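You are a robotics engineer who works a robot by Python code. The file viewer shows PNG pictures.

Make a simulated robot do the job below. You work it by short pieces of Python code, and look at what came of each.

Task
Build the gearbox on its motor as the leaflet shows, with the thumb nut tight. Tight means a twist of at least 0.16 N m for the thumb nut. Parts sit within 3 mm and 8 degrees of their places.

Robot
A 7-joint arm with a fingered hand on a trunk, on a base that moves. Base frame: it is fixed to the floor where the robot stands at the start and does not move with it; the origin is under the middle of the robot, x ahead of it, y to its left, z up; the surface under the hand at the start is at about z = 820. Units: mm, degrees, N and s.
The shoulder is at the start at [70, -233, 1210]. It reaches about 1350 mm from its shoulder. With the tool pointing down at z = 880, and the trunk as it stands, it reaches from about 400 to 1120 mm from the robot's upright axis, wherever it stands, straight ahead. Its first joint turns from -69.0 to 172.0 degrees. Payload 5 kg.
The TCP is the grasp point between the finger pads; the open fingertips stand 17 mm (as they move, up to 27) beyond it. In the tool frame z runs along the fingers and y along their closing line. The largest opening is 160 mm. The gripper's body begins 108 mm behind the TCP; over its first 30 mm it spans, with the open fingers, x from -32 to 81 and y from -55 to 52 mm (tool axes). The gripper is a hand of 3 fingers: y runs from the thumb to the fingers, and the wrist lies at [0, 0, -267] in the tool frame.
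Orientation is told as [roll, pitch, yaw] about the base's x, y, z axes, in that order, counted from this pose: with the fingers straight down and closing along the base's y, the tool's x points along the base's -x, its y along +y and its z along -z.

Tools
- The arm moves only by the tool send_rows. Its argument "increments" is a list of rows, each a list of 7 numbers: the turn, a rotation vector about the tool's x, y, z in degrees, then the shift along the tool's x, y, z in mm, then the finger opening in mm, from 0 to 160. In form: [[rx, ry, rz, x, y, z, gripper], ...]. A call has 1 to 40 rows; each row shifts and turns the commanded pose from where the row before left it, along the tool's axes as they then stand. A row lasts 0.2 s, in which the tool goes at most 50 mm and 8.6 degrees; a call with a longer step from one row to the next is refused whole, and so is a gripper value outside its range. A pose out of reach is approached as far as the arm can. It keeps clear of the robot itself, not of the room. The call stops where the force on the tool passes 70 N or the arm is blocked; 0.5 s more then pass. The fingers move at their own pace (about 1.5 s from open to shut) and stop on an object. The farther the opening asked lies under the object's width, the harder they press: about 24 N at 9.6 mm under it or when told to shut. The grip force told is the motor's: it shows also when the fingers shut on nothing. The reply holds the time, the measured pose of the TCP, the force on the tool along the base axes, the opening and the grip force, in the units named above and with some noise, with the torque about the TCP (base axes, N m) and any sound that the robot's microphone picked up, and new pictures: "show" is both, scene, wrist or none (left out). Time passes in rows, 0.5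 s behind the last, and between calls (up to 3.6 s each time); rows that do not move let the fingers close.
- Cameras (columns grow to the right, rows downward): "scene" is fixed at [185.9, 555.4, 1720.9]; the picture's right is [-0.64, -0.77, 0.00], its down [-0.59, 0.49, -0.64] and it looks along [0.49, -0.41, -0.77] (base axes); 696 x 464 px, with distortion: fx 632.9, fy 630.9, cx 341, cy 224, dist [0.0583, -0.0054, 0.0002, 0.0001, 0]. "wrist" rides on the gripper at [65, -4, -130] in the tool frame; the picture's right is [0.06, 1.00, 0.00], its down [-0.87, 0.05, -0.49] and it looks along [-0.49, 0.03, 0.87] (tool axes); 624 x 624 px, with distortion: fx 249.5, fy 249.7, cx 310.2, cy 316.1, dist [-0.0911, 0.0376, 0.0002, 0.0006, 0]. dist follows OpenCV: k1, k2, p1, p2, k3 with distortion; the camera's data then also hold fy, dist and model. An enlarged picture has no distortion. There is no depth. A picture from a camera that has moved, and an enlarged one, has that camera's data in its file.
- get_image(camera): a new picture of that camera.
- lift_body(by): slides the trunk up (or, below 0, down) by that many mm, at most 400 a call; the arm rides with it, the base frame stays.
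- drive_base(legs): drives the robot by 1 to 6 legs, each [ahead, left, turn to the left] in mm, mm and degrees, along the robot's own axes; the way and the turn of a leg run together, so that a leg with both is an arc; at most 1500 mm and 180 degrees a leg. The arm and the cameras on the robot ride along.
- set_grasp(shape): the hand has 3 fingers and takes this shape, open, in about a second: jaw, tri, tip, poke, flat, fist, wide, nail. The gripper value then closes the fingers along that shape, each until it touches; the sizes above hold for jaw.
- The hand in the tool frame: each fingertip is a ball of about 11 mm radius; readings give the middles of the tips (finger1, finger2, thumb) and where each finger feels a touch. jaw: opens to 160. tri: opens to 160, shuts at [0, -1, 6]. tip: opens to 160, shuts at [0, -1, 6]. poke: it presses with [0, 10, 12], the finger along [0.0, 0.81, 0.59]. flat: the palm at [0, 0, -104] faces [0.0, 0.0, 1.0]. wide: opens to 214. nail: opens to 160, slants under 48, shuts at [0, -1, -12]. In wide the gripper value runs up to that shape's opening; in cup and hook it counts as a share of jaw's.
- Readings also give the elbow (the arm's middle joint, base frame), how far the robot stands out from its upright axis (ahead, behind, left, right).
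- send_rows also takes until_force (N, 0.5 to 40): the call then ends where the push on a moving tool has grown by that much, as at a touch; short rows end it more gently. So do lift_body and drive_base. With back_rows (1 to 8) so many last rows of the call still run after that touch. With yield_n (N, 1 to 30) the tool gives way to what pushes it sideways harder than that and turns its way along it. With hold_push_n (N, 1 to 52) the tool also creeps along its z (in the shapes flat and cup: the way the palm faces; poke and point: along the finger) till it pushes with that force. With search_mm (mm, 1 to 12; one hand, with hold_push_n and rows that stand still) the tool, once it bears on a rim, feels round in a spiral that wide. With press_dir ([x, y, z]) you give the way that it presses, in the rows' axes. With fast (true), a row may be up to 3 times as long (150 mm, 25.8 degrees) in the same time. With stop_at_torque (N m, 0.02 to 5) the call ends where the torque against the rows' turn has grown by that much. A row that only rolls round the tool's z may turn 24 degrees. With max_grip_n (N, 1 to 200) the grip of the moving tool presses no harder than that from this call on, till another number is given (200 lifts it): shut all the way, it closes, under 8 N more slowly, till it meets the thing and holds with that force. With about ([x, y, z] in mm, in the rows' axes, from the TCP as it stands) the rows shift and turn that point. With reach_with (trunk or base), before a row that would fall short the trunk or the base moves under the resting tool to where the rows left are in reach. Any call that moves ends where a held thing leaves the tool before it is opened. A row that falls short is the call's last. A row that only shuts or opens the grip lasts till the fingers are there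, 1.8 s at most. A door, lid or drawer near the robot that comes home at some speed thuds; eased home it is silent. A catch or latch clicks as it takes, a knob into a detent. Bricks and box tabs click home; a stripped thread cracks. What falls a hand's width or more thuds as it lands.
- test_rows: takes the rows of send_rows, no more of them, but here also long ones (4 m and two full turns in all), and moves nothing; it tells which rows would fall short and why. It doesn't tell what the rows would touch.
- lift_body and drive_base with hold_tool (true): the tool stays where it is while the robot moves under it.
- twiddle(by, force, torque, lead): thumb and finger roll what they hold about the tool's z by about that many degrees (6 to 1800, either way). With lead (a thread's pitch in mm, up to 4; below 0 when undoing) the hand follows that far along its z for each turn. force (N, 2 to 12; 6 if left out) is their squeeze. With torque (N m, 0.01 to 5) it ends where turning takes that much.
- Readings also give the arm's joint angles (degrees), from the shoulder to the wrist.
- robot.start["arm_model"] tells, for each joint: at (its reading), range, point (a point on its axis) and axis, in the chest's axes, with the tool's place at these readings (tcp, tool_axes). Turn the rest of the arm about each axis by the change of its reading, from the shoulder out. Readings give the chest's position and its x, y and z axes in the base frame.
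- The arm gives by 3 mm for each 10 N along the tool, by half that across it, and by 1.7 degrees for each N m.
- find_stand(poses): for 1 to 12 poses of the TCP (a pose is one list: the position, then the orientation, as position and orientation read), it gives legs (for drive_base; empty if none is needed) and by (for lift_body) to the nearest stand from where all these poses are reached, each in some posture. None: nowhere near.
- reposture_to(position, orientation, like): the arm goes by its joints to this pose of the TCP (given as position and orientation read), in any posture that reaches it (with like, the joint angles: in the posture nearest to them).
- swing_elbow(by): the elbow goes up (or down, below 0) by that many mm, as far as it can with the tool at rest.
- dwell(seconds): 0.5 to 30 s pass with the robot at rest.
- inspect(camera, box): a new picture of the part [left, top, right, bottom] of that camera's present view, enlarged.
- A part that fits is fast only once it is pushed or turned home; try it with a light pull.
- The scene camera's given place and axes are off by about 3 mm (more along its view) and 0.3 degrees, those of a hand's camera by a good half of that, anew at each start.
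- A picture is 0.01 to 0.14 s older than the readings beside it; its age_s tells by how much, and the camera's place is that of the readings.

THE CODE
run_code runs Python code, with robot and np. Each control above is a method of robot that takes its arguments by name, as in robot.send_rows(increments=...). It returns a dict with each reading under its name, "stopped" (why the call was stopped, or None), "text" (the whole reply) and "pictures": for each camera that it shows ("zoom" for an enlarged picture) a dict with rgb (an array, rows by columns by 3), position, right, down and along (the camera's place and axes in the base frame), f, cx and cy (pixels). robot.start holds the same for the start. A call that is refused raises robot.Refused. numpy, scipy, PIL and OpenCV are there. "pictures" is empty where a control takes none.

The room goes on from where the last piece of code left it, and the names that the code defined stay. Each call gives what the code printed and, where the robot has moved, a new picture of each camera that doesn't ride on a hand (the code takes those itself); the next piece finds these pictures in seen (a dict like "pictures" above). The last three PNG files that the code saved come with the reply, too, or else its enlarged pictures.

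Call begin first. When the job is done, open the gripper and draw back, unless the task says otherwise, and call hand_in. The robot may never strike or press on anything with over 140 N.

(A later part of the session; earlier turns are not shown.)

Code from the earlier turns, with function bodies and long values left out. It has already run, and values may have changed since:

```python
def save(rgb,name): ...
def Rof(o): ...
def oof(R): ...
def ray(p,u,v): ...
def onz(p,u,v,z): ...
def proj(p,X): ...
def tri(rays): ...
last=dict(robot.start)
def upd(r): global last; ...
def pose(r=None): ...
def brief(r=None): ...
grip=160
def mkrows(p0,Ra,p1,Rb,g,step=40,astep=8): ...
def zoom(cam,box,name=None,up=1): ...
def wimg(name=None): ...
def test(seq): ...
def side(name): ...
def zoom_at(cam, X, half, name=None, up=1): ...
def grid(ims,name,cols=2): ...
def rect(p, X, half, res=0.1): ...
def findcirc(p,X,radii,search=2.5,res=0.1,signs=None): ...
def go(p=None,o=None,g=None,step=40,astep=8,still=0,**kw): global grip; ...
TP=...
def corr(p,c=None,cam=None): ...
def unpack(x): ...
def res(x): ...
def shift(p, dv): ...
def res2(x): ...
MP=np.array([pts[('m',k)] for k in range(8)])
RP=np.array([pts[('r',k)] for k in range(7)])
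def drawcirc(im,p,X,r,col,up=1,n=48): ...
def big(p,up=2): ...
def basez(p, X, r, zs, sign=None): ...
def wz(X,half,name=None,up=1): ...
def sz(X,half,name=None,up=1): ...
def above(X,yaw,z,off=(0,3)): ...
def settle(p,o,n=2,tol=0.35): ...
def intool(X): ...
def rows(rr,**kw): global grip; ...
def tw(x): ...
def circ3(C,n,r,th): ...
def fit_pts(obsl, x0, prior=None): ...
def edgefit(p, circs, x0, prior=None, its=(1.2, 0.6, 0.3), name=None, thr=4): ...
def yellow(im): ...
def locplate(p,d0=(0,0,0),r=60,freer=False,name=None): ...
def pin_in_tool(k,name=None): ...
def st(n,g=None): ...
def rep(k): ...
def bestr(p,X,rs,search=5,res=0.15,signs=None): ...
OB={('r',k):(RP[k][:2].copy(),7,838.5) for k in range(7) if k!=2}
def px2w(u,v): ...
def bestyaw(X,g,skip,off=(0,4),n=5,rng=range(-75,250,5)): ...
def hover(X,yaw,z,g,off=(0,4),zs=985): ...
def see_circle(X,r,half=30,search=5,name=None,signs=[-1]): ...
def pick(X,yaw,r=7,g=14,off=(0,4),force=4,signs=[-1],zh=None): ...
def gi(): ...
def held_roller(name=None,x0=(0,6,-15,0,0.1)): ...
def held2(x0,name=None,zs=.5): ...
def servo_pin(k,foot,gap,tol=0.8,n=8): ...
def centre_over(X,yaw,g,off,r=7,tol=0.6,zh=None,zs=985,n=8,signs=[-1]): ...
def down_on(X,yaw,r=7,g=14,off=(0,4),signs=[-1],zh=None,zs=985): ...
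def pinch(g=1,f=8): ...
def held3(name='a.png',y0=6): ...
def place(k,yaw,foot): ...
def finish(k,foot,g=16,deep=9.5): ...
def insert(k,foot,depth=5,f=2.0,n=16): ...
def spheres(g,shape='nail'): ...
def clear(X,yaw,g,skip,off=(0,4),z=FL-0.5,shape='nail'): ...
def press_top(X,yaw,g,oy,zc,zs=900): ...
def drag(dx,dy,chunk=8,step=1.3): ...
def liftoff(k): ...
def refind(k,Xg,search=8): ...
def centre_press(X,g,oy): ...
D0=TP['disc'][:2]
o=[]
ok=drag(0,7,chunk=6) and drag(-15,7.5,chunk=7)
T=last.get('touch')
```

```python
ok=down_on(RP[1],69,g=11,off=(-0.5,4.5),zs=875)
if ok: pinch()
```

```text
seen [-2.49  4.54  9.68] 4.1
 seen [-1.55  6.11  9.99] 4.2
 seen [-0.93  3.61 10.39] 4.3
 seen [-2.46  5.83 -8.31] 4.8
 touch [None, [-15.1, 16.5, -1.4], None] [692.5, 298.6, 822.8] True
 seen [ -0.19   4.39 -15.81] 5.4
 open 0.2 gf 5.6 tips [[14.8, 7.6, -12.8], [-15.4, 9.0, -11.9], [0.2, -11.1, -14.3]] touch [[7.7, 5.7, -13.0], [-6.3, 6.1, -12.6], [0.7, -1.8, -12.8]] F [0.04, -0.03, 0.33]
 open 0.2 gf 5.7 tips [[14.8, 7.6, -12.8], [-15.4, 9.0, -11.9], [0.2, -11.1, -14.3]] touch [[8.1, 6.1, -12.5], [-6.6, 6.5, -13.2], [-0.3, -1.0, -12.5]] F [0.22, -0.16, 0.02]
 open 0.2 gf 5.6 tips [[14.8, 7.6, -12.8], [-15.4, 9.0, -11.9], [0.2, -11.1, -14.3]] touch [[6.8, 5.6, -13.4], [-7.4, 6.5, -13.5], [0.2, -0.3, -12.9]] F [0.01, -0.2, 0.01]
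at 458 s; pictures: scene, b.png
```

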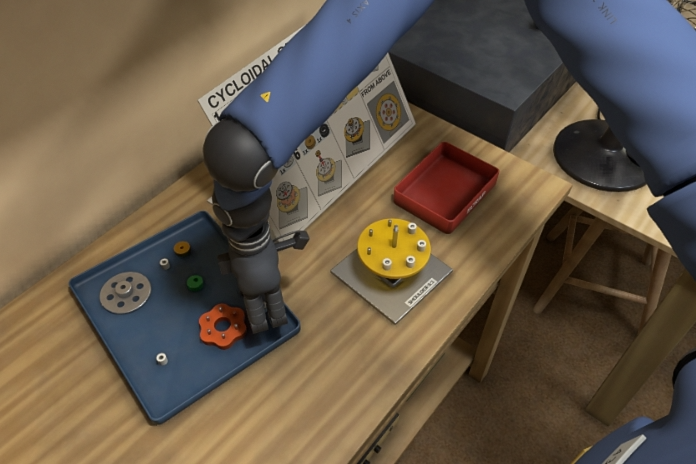

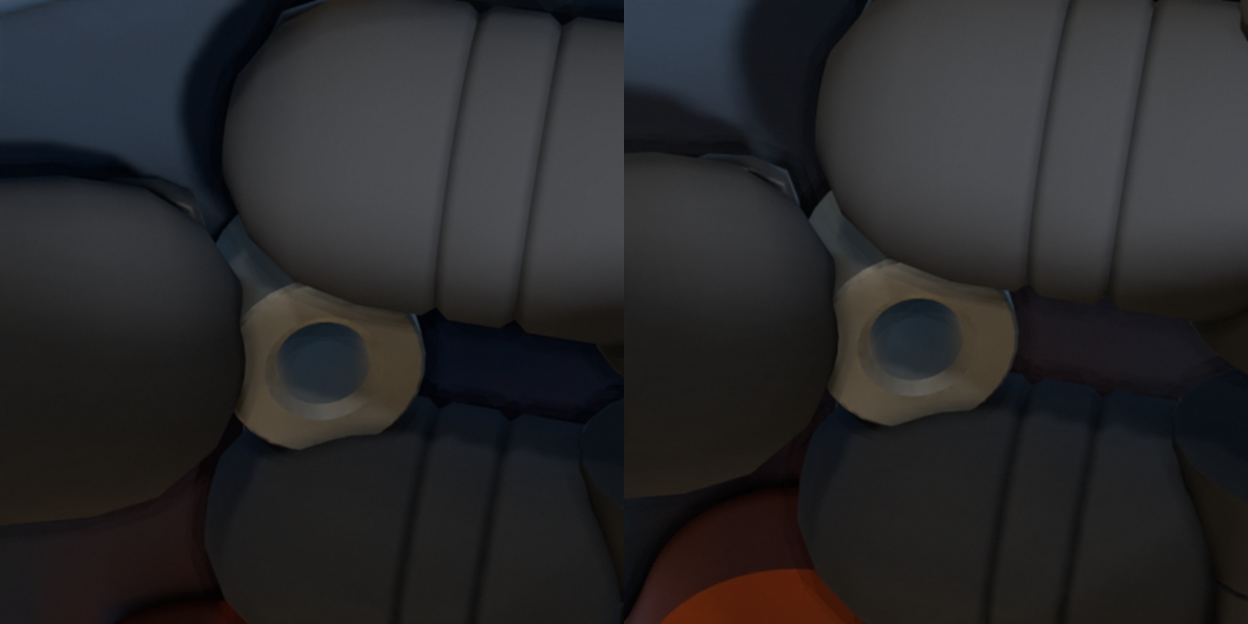

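```python
def up_and_fit():
    rows([[0,0,0,0,0,-10,grip]]*4+[[0,0,0,0,0,-20,grip]]*4+st(2));gi()
    go([730,330,985],[0,0,30],step=25,still=2);gi()
    f=held3('c.png');return f
del OB[('r',1)]
foot=up_and_fit()
foot=foot+np.array([-.25,0,.4])
ok=place(4,209,foot);print(ok)
```

```text
open 0.2 gf 5.7 tips [[14.8, 7.6, -12.8], [-15.4, 9.0, -11.9], [0.2, -11.1, -14.3]] touch [[7.9, 6.8, -13.4], [-7.3, 6.0, -13.3], [0.1, -1.2, -12.4]] F [-0.15, -0.47, 0.67]
 open 0.2 gf 5.1 tips [[15.7, 7.1, -12.4], [-14.6, 5.8, -12.1], [0.8, -9.2, -14.7]] touch None F [-0.11, 0.03, 0.38]
   [  0.24   9.91 -14.39   0.01   0.1 ] 0.024
   [  0.24   9.91 -14.4    0.01   0.1 ] 0.022
   [  0.25   9.91 -14.42   0.01   0.1 ] 0.024
 held [  0.25   9.91 -14.41   0.01   0.1 ] 0.027 foot [ 0.19  8.45 -0.41]
  e [ 0.51 -2.97 23.41] (104, 0.084)
  e [ 0.75  0.46 11.86] (108, 0.076)
  e [-0.16 -0.6   7.72] (107, 0.086)
  e [-0.15 -0.6   7.68] (109, 0.069)
  e [ 1.02 -2.44  4.67] (109, 0.086)
  e [ 0.08 -0.17  2.38] (104, 0.086)
  e [ 0.12 -0.18  2.32] [0.06, 0.14, -0.06] False
  e [ 0.08  0.71 -0.39] [0.1, -0.17, -0.12] False
  e [-0.16 -2.36 -3.12] [-0.03, 0.06, -0.1] False
  e [ 1.25  1.28 -5.58] [0.32, -0.05, 0.36] False
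True
at 477 s; pictures: scene, c.png, a.png
```

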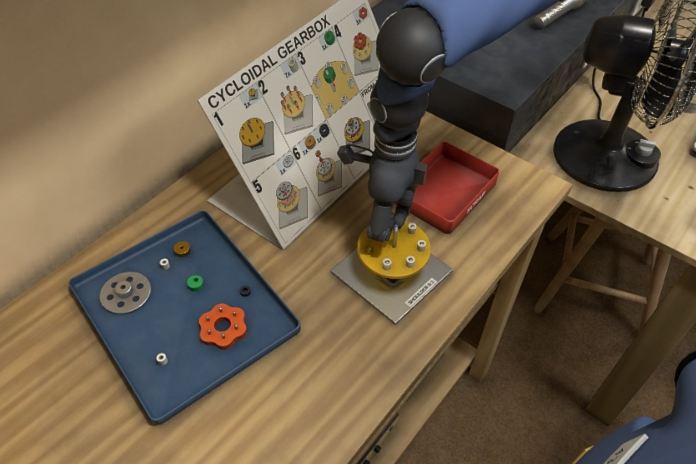

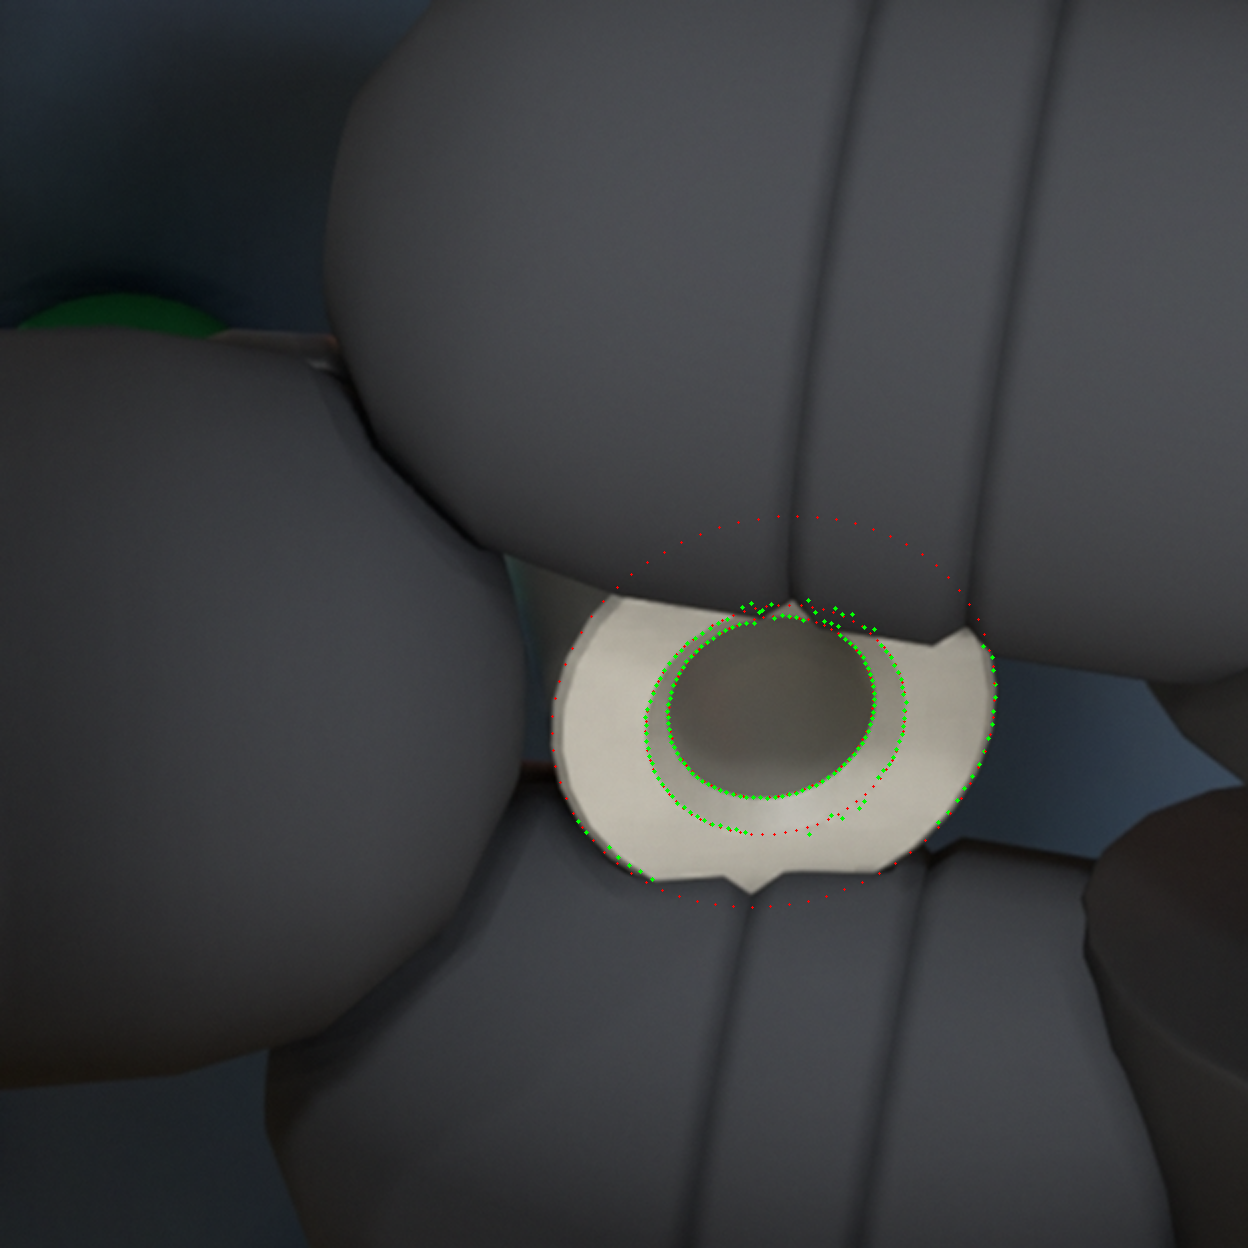

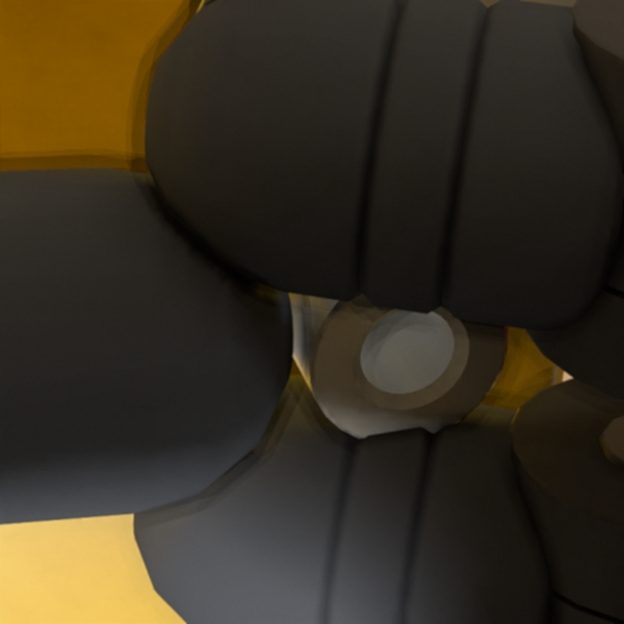

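```python
gi();t,d=pin_in_tool(4);print('pin',t)
p=wz(tw([0,11,-10]),18);P,R=p['tool']
Xc,sc=findcirc(p,P+R@np.array([0,12,-14]),[3.25],search=3.5,res=.1,signs=[-1]);t=R.T@(Xc-P);print(t,sc)
RC4=[(7.0,0.3,0,60,125),(7.0,0.3,0,215,300),(4.1,0,0,30,250),(3.25,0.85,0,30,330)]
for ny in(.15,.3,.45):
    x,e=edgefit(p,RC4,[t[0],t[1]+.85*ny,t[2]-.85,0,ny],prior=lambda x:np.array([(x[2]+15.)/.5,x[3]/.02]),its=(.4,.3,.2),thr=2,name='a.png');print(x,e)
sz(MP[4]+[0,0,5],40,'b.png',2)
```

```text
open 0.2 gf 6.9 tips [[15.0, 5.4, -12.8], [-15.3, 5.8, -12.3], [0.0, -7.0, -14.5]] touch None F [0.32, -0.05, 0.36]
pin [ 1.15  9.72 -5.59]
[  0.45  14.08 -13.99] 3.9668531343340874
[  1.56  14.   -16.81   0.02   0.22] 0.030596716939694735
[  1.54  14.01 -16.78   0.01   0.22] 0.031545247257439644
[  1.56  14.01 -16.81   0.02   0.22] 0.03108623674998541
at 477 s; pictures: a.png, b.png
```

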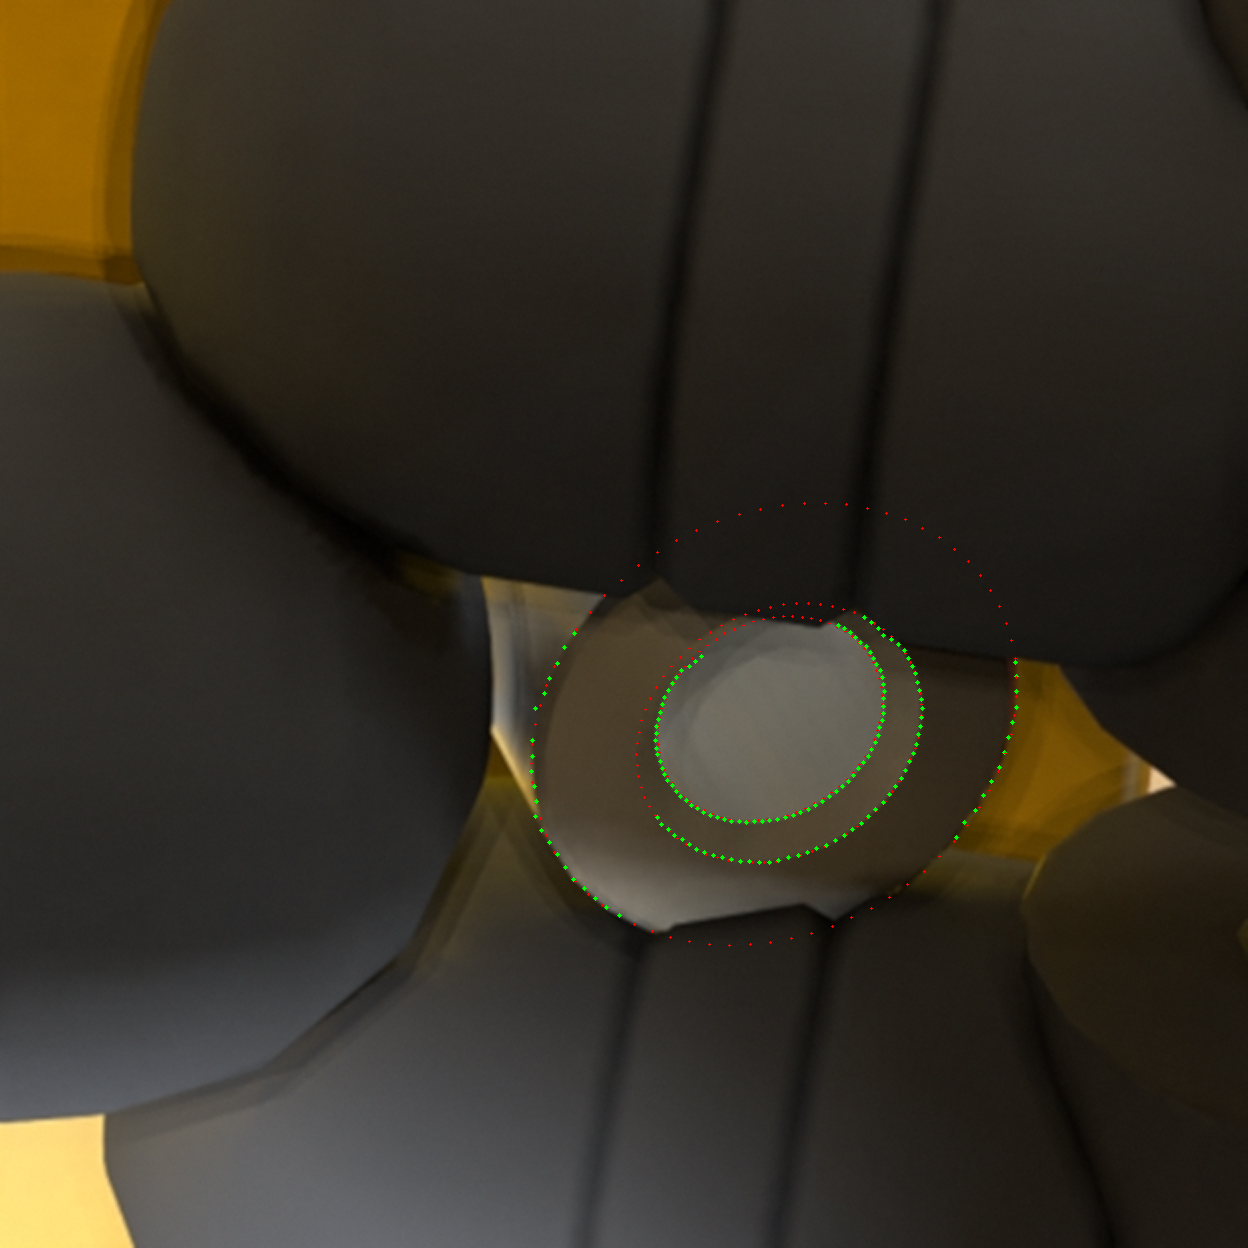

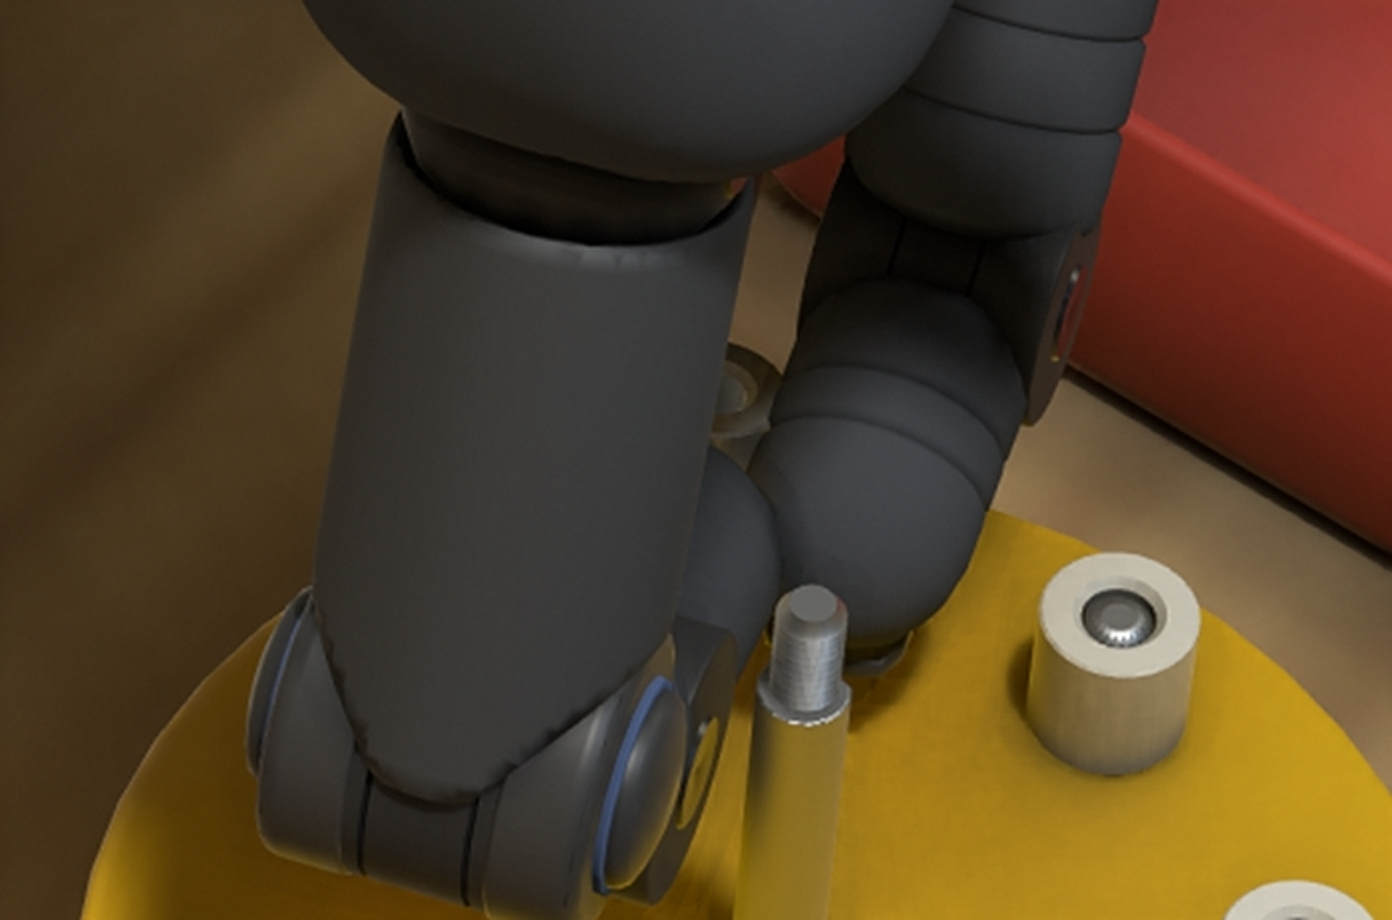

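```python
def rfit(x0,name='a.png'):
    p=wz(tw([0,x0[1],-10]),18);P,R=p['tool']
    Xc,sc=findcirc(p,P+R@np.array([x0[0],x0[1],x0[2]+.85]),[3.25],search=3,res=.1);t=R.T@(Xc-P);best=None
    for ny in(0,.2):
        x,e=edgefit(p,RC4,[t[0],t[1]+.85*ny,t[2]-.85,0,ny],prior=lambda x:np.array([(x[2]-x0[2])/.7,x[3]/.02]),its=(.4,.3,.2),thr=2)
        if best is None or e<best[1]:best=(x,e)
    x,e=edgefit(p,RC4,best[0],prior=lambda x:np.array([(x[2]-x0[2])/.7,x[3]/.02]),its=(.25,),thr=2,name=name)
    print(' roller top',x,round(e,3),'foot',x[:3]-14*np.array([x[3],x[4],-1]));return x
rows([[0,0,0,0,-0.7,0.3,1]]*3+st(2),until_force=3);print(last.get('mean force'),last['stopped']);print('pin',pin_in_tool(4)[0]);x=rfit(x)
```

```text
[-0.26, 0.45, -0.5] None
pin [ 0.67 10.34 -7.03]
 roller top [  1.21  12.51 -16.73   0.02   0.16] 0.029 foot [ 0.93 10.22 -2.73]
at 480 s; pictures: scene, a.png
```

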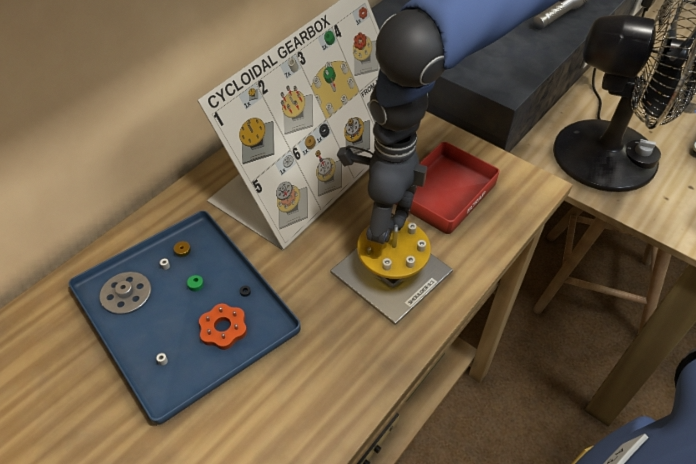

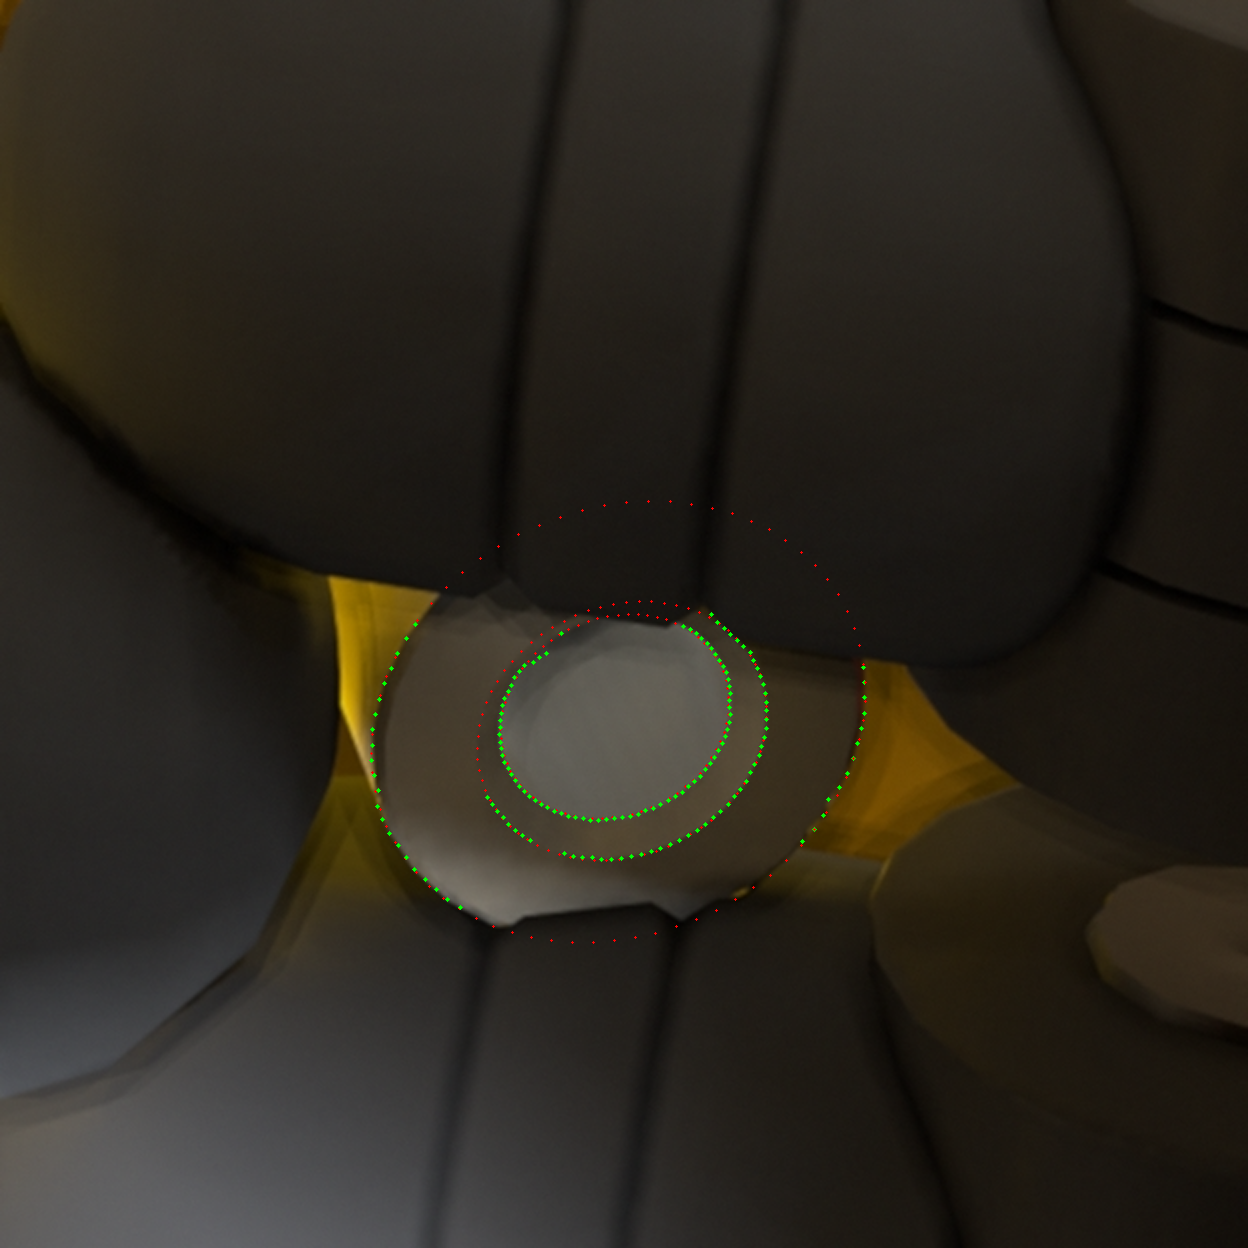

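```python
for i in range(2):
    rows([[0,0,0,0,-0.4,0.8,1]]*3+st(2),until_force=3);print(last.get('mean force'),last['stopped']);t=pin_in_tool(4)[0];print('pin',t);x=rfit(x)
    if t[2]<-11:break
```

```text
[-0.32, 0.21, 0.23] None
pin [-0.31 11.21 -8.62]
 roller top [ -0.6   15.75 -14.92   0.01   0.01] 0.108 foot [-0.75 15.56 -0.92]
[-0.15, -0.29, 0.11] None
pin [ -0.43  13.96 -11.6 ]
 roller top [ -0.52  14.12 -11.09   0.12  -0.18] 0.071 foot [-2.2  16.7   2.91]
at 488 s; pictures: scene, a.png
```

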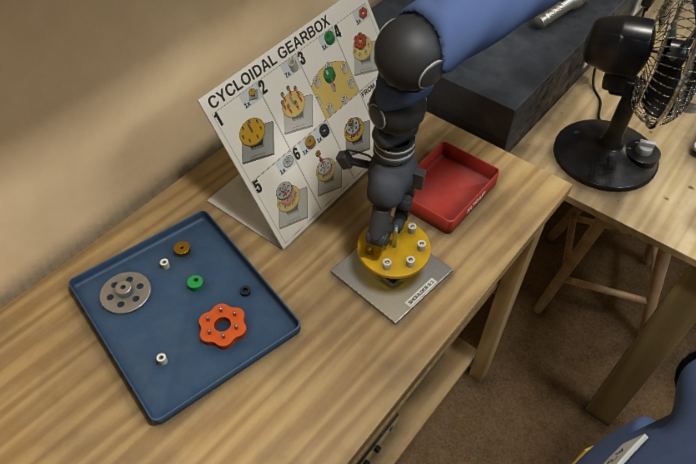

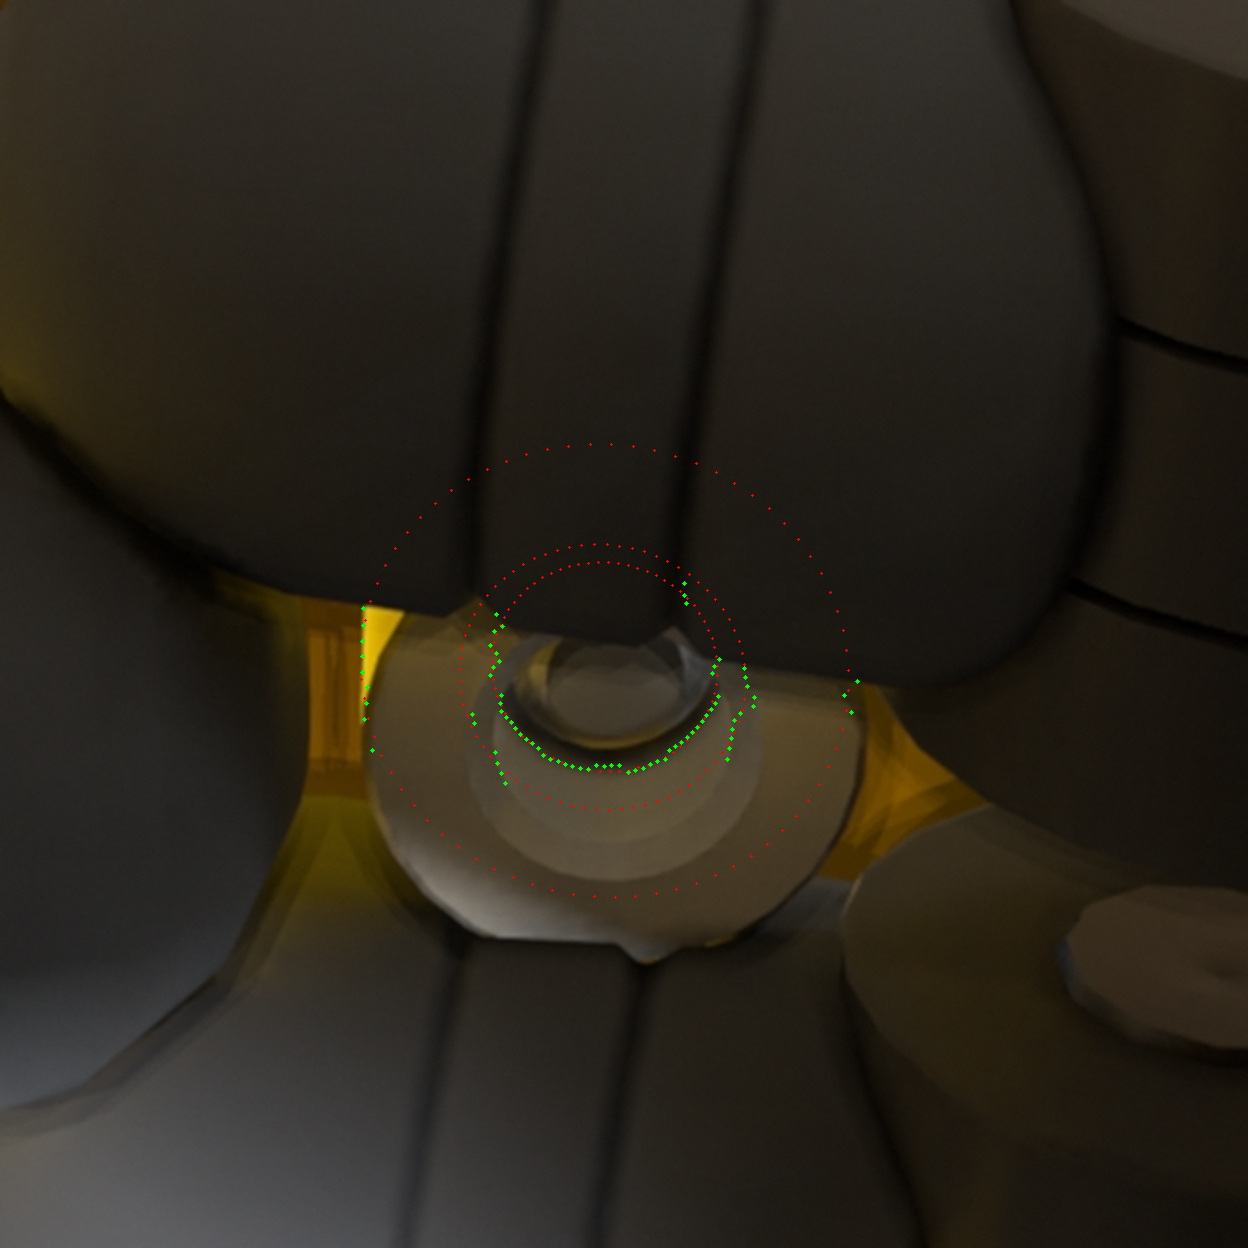

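```python
def release(k,g=14,back=0):
    rows(st(4,g));gi()
    if back: rows([[0,0,0,0,back/5,0,g]]*5+st(2),until_force=5);gi()
    wz(MP[k],22,'b.png')
    if last.get('touch') is not None: print('still touching');return False
    return True
def lift_clear():
    g=grip;rows([[0,0,0,0,0,-4,g]]*5+[[0,0,0,0,0,-16,g]]*4+st(1));brief()
ok=release(4,14,8)
```

```text
open 15.5 gf 0.0 tips [[15.5, 17.9, -12.4], [-15.4, 17.9, -12.0], [0.0, -20.1, -13.2]] touch None F [-0.02, 0.2, -0.04]
 open 14.7 gf 0.0 tips [[15.5, 17.9, -12.4], [-15.4, 17.9, -12.0], [0.0, -20.1, -13.2]] touch None F [0.26, -0.37, -0.24]
at 494 s; pictures: scene, b.png
```

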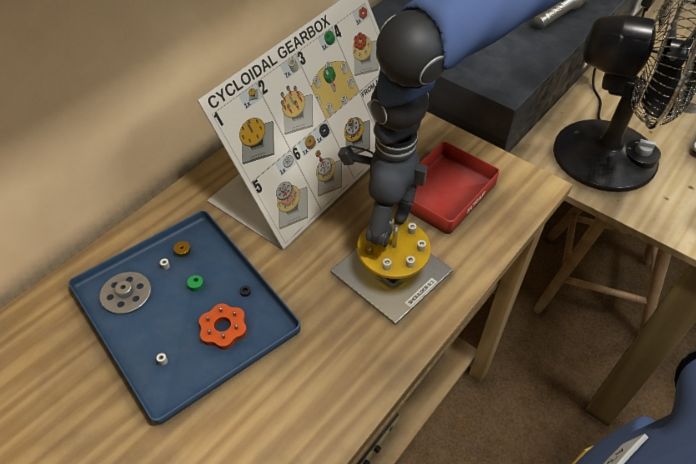

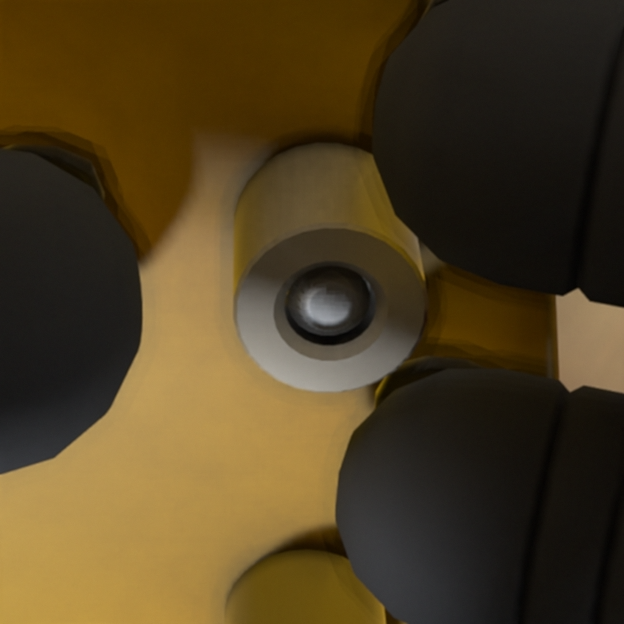

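```python
lift_clear()
def pinch(g=1,f=8,f2=2.5):
    rows(st(5,g),max_grip_n=f);gi()
    rows(st(6,g),max_grip_n=f2);gi()
    for i in range(4):
        a=last['fingertips'];rows(st(6,g));gi()
        if last['fingertips']==a: break
    ims=[wz(tw([0,6,-10]),22)['rgb']]
    rows([[0,0,0,0,0,-3,g]]*4+st(4));gi();ims.append(wz(tw([0,6,-10]),22)['rgb']);grid(ims,'b.png')
ok=down_on(RP[0],90,g=14,off=(-0.5,4.3))
if ok: pinch()
```

```text
t 496.0 pos [650.0, 63.5, 982.4] ori [0.3, 0.0, -151.0] F [0.3, 0.0, 0.6] T [-0.01, 0.0, 0.01] open 14.7 gf 0.0 stop None
 seen [-0.3   3.11 10.21] 4.8
 seen [ -4.2    5.03 -10.09] 5.4
 touch [None, None, [-0.8, -18.4, -1.3]] [721.8, 468.2, 823.9] True
 seen [ -1.6    5.15 -14.69] 6.7
 open 0.2 gf 5.9 tips [[14.8, 7.6, -13.3], [-14.6, 9.3, -13.0], [0.2, -10.0, -14.9]] touch [[5.6, 7.9, -12.6], [-7.1, 8.6, -13.1], [-0.5, -0.5, -14.5]] F [-0.23, 0.02, 0.42]
 open 0.0 gf 2.8 tips [[15.8, 7.0, -12.0], [-14.2, 8.3, -12.8], [-0.6, -11.1, -14.5]] touch [[5.9, 8.2, -13.6], [-7.6, 6.5, -13.1], [-1.0, 0.4, -12.4]] F [-0.08, -0.06, -0.02]
 open 0.0 gf 2.6 tips [[15.8, 7.0, -12.0], [-14.2, 8.3, -12.8], [-0.6, -11.1, -14.5]] touch [[5.7, 8.0, -12.7], [-6.7, 7.8, -13.4], [-1.0, -0.6, -13.2]] F [0.29, 0.09, 0.19]
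 open 0.0 gf 2.6 tips [[15.8, 7.0, -12.0], [-14.2, 8.3, -12.8], [-0.6, -11.1, -14.5]] touch [[6.7, 7.8, -13.0], [-6.8, 7.4, -13.2], [-0.8, -0.7, -12.9]] F [-0.13, -0.28, -0.05]
at 512 s; pictures: scene, b.png
```

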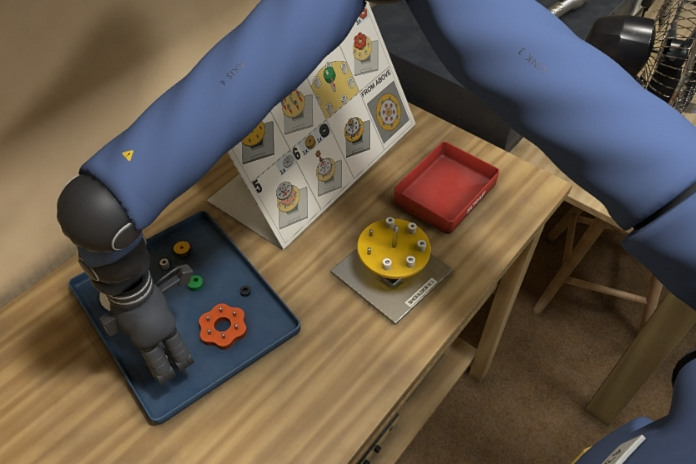

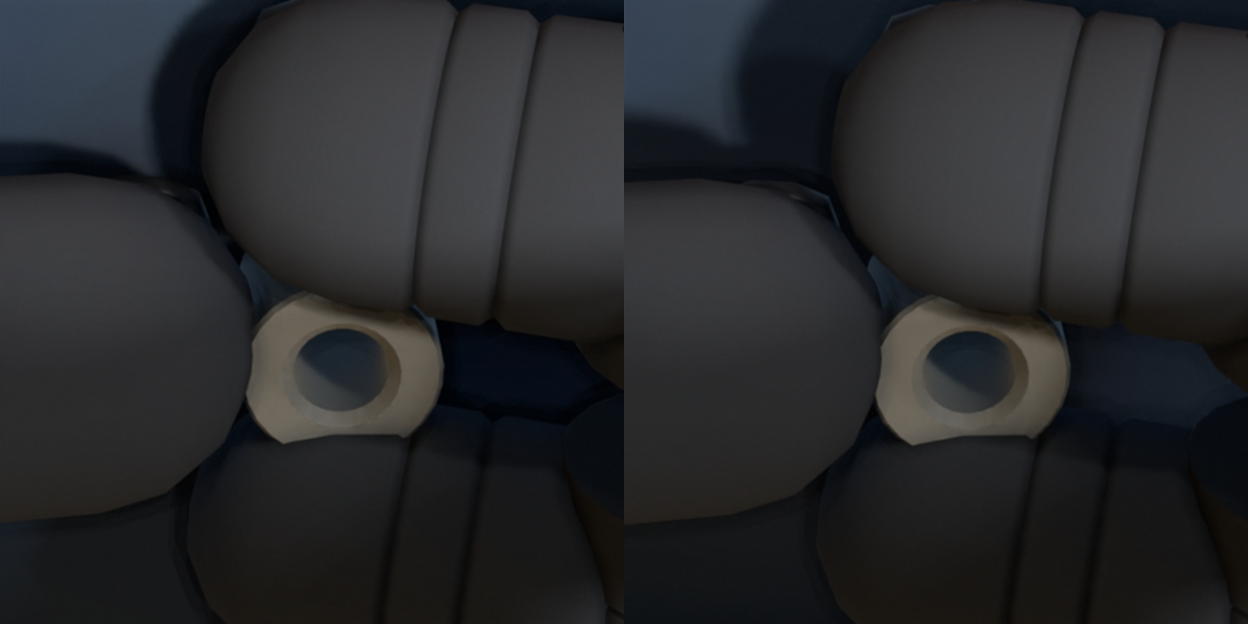

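```python
del OB[('r',0)]
foot=up_and_fit()+np.array([-.2,0,.3])
def place(k,yaw,foot):
    tips0=last['fingertips']
    hover(MP[k],yaw,935,grip,foot[:2]);gi()
    if np.abs(np.array(last['fingertips'])-tips0).max()>1.2: print('grip changed');return False
    e=servo_pin(k,foot,8,tol=2.)
    e=servo_pin(k,foot,2.5,tol=.9,n=8)
    ok=insert(k,foot);gi();wz(tw([0,foot[1],-10]),22,'a.png');return ok
ok=place(2,7.8,foot);print(ok)
```

```text
open 0.0 gf 2.1 tips [[15.8, 7.0, -12.0], [-14.2, 8.3, -12.8], [-0.6, -11.1, -14.5]] touch [[6.5, 8.6, -13.1], [-7.0, 7.2, -13.2], [-0.8, 0.2, -13.6]] F [-0.25, -0.25, -0.11]
 open 0.0 gf 2.9 tips [[15.8, 7.0, -12.0], [-14.2, 8.3, -12.8], [-0.6, -11.1, -14.5]] touch [[6.1, 8.4, -12.9], [-6.7, 6.7, -13.4], [-1.0, 0.7, -12.7]] F [0.1, -0.49, -0.15]
   [ -0.51   5.62 -16.4    0.03   0.02] 0.018
   [ -0.5    5.61 -16.42   0.03   0.02] 0.018
   [ -0.47   5.61 -16.46   0.03   0.02] 0.019
 held [ -0.5    5.62 -16.4    0.03   0.02] 0.02 foot [-0.64  5.35 -2.4 ]
 open 0.0 gf 2.6 tips [[15.8, 7.0, -12.0], [-14.2, 8.3, -12.8], [-0.6, -11.1, -14.5]] touch [[6.2, 7.3, -12.8], [-8.1, 5.8, -13.1], [-1.0, -0.5, -12.5]] F [0.59, -0.16, -0.09]
  e [ 0.72  1.51 27.11] (120, 0.071)
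  e [ 1.84 -0.63 12.64] (113, 0.066)
  e [0.95 1.72 9.  ] (110, 0.062)
  e [0.94 1.72 8.99] (110, 0.061)
  e [-1.14  0.8   3.09] (110, 0.062)
  e [-0.37 -0.2   4.  ] (110, 0.061)
  e [-0.38 -0.19  4.  ] [-0.37, 0.4, -0.21] False
  e [0.19 0.95 0.52] [0.08, -0.07, -0.05] False
  e [ 0.58  0.21 -2.84] [-0.08, -0.34, 0.24] False
  e [-0.53 -1.26 -5.63] [-0.31, -0.24, -0.2] False
 open 0.0 gf 1.9 tips [[15.8, 7.0, -12.0], [-14.2, 8.3, -12.8], [-0.6, -11.1, -14.5]] touch [[6.2, 8.1, -12.6], [-7.8, 6.3, -13.2], [-0.8, -0.2, -13.0]] F [-0.31, -0.24, -0.2]
True
at 528 s; pictures: scene, c.png, a.png
```

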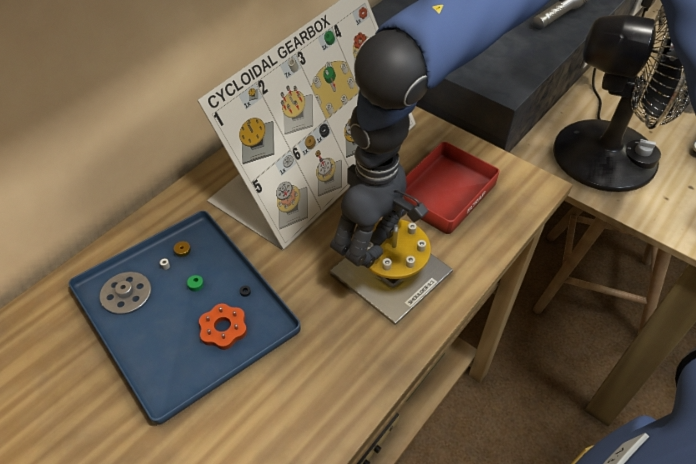

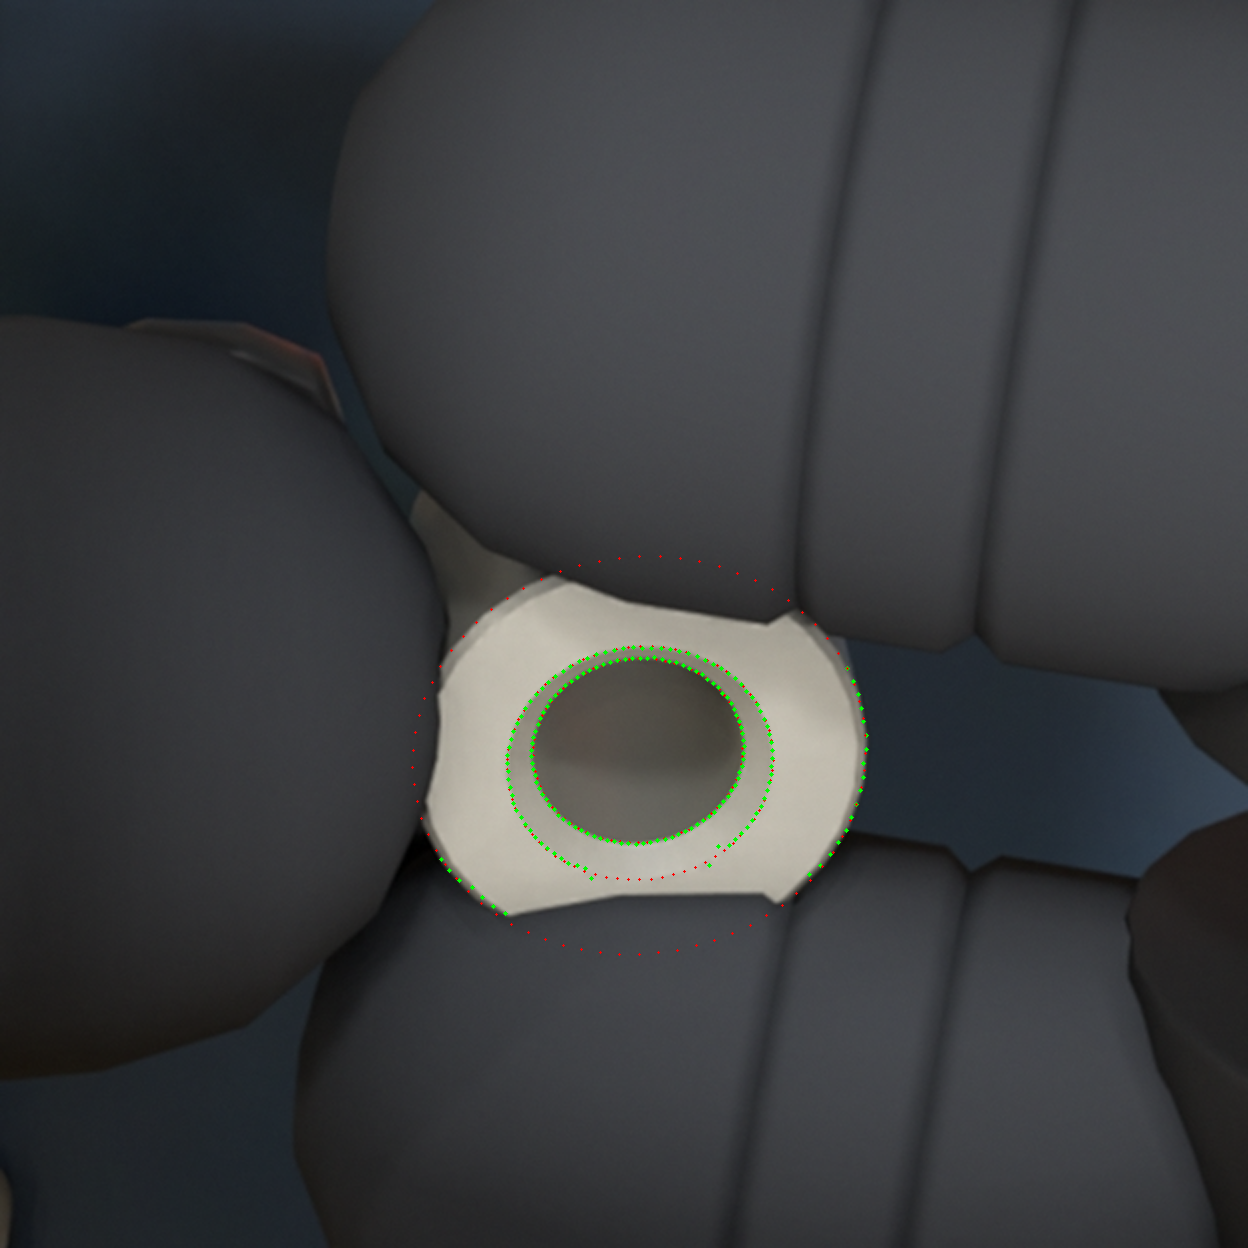

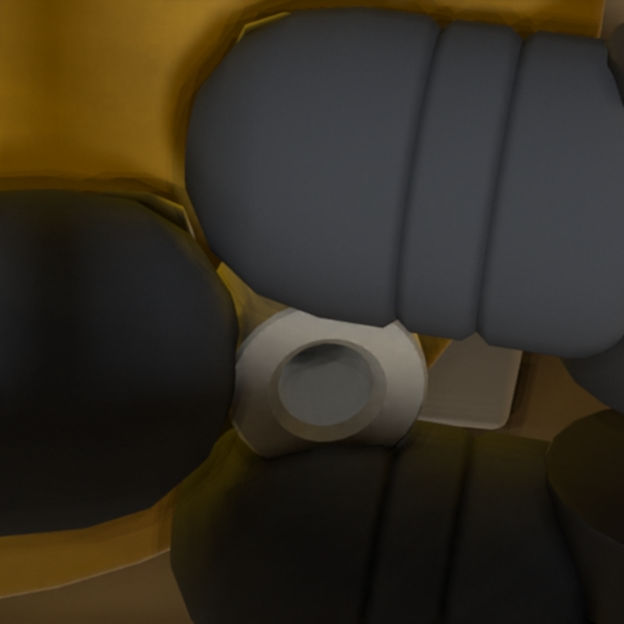

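```python
ok=finish(2,foot,g=13,deep=8.5)
if ok:
    ok=down_on(RP[6],72,g=13,off=(-0.5,4.3))
    if ok: pinch()
```

```text
in [ 0.35 -0.5  -6.63] [-0.28, 0.07, 0.06] None
 open 13.3 gf 0.0 tips [[14.7, 17.5, -12.6], [-15.0, 17.4, -12.2], [-0.1, -18.2, -12.8]] touch None F [-0.01, -0.04, -0.02]
t 533.7 pos [631.0, 119.7, 984.5] ori [-0.2, 0.2, 8.0] F [-0.2, -0.7, 0.6] T [-0.02, -0.01, 0.0] open 13.3 gf 0.1 stop None
 seen [ 0.53  3.29 13.38] 4.8
 seen [  0.96   5.   -11.33] 6.8
 touch [None, None, [-3.6, -55.0, -17.9]] [877.6, 374.4, 826.3] True
 seen [ -0.31   3.94 -12.32] 6.7
at 541 s; pictures: scene, b.png
```

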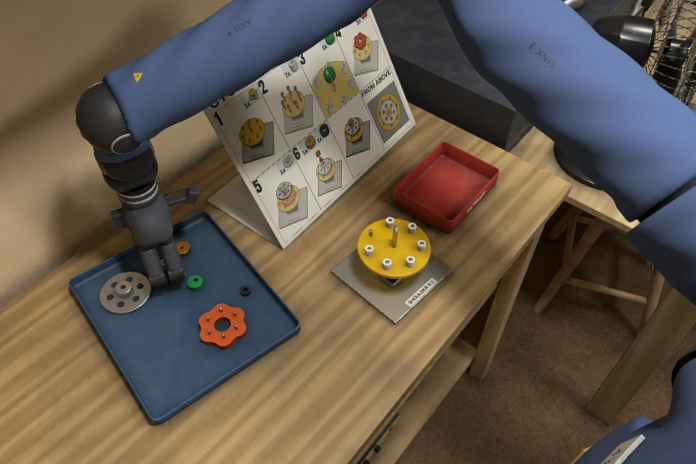

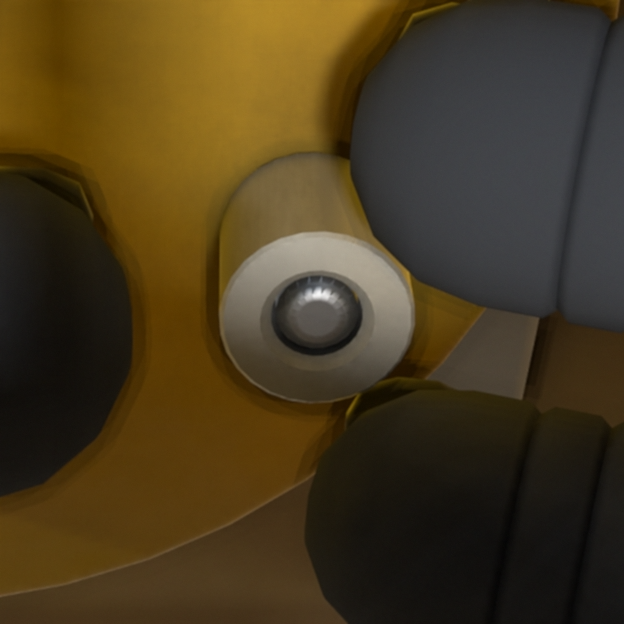

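```python
rows([[0,0,0,0,0,-1,13]]*2);rows([[0,0,0,0,0.8,0,9]]*2+st(3,9))
Xc,sc=see_circle(RP[6],7);print(intool(Xc))
rr=rows([[0,0,0,0,0,1,9]]*8,until_force=1.8);brief();gi()
Xc,sc=see_circle(RP[6],7,name='a.png');print(intool(Xc))
```

```text
[  0.47   1.5  -13.31]
t 545.1 pos [876.9, 376.1, 822.6] ori [-0.2, -0.1, 72.0] F [0.2, 0.3, 1.7] T [0.0, 0.02, 0.0] open 9.5 gf 0.1 stop stopped in row 6: the force on the tool changed by as much as was asked; the commanded pose now lies on the row's line, as far along as the tool got
 open 9.5 gf 0.1 tips [[15.0, 15.3, -11.9], [-14.2, 14.3, -11.6], [-0.3, -16.5, -13.2]] touch [[14.9, 15.6, -1.2], [-15.0, 14.8, -0.8], None] F None
[  2.17   1.88 -16.01]
at 545 s; pictures: scene, a.png
```

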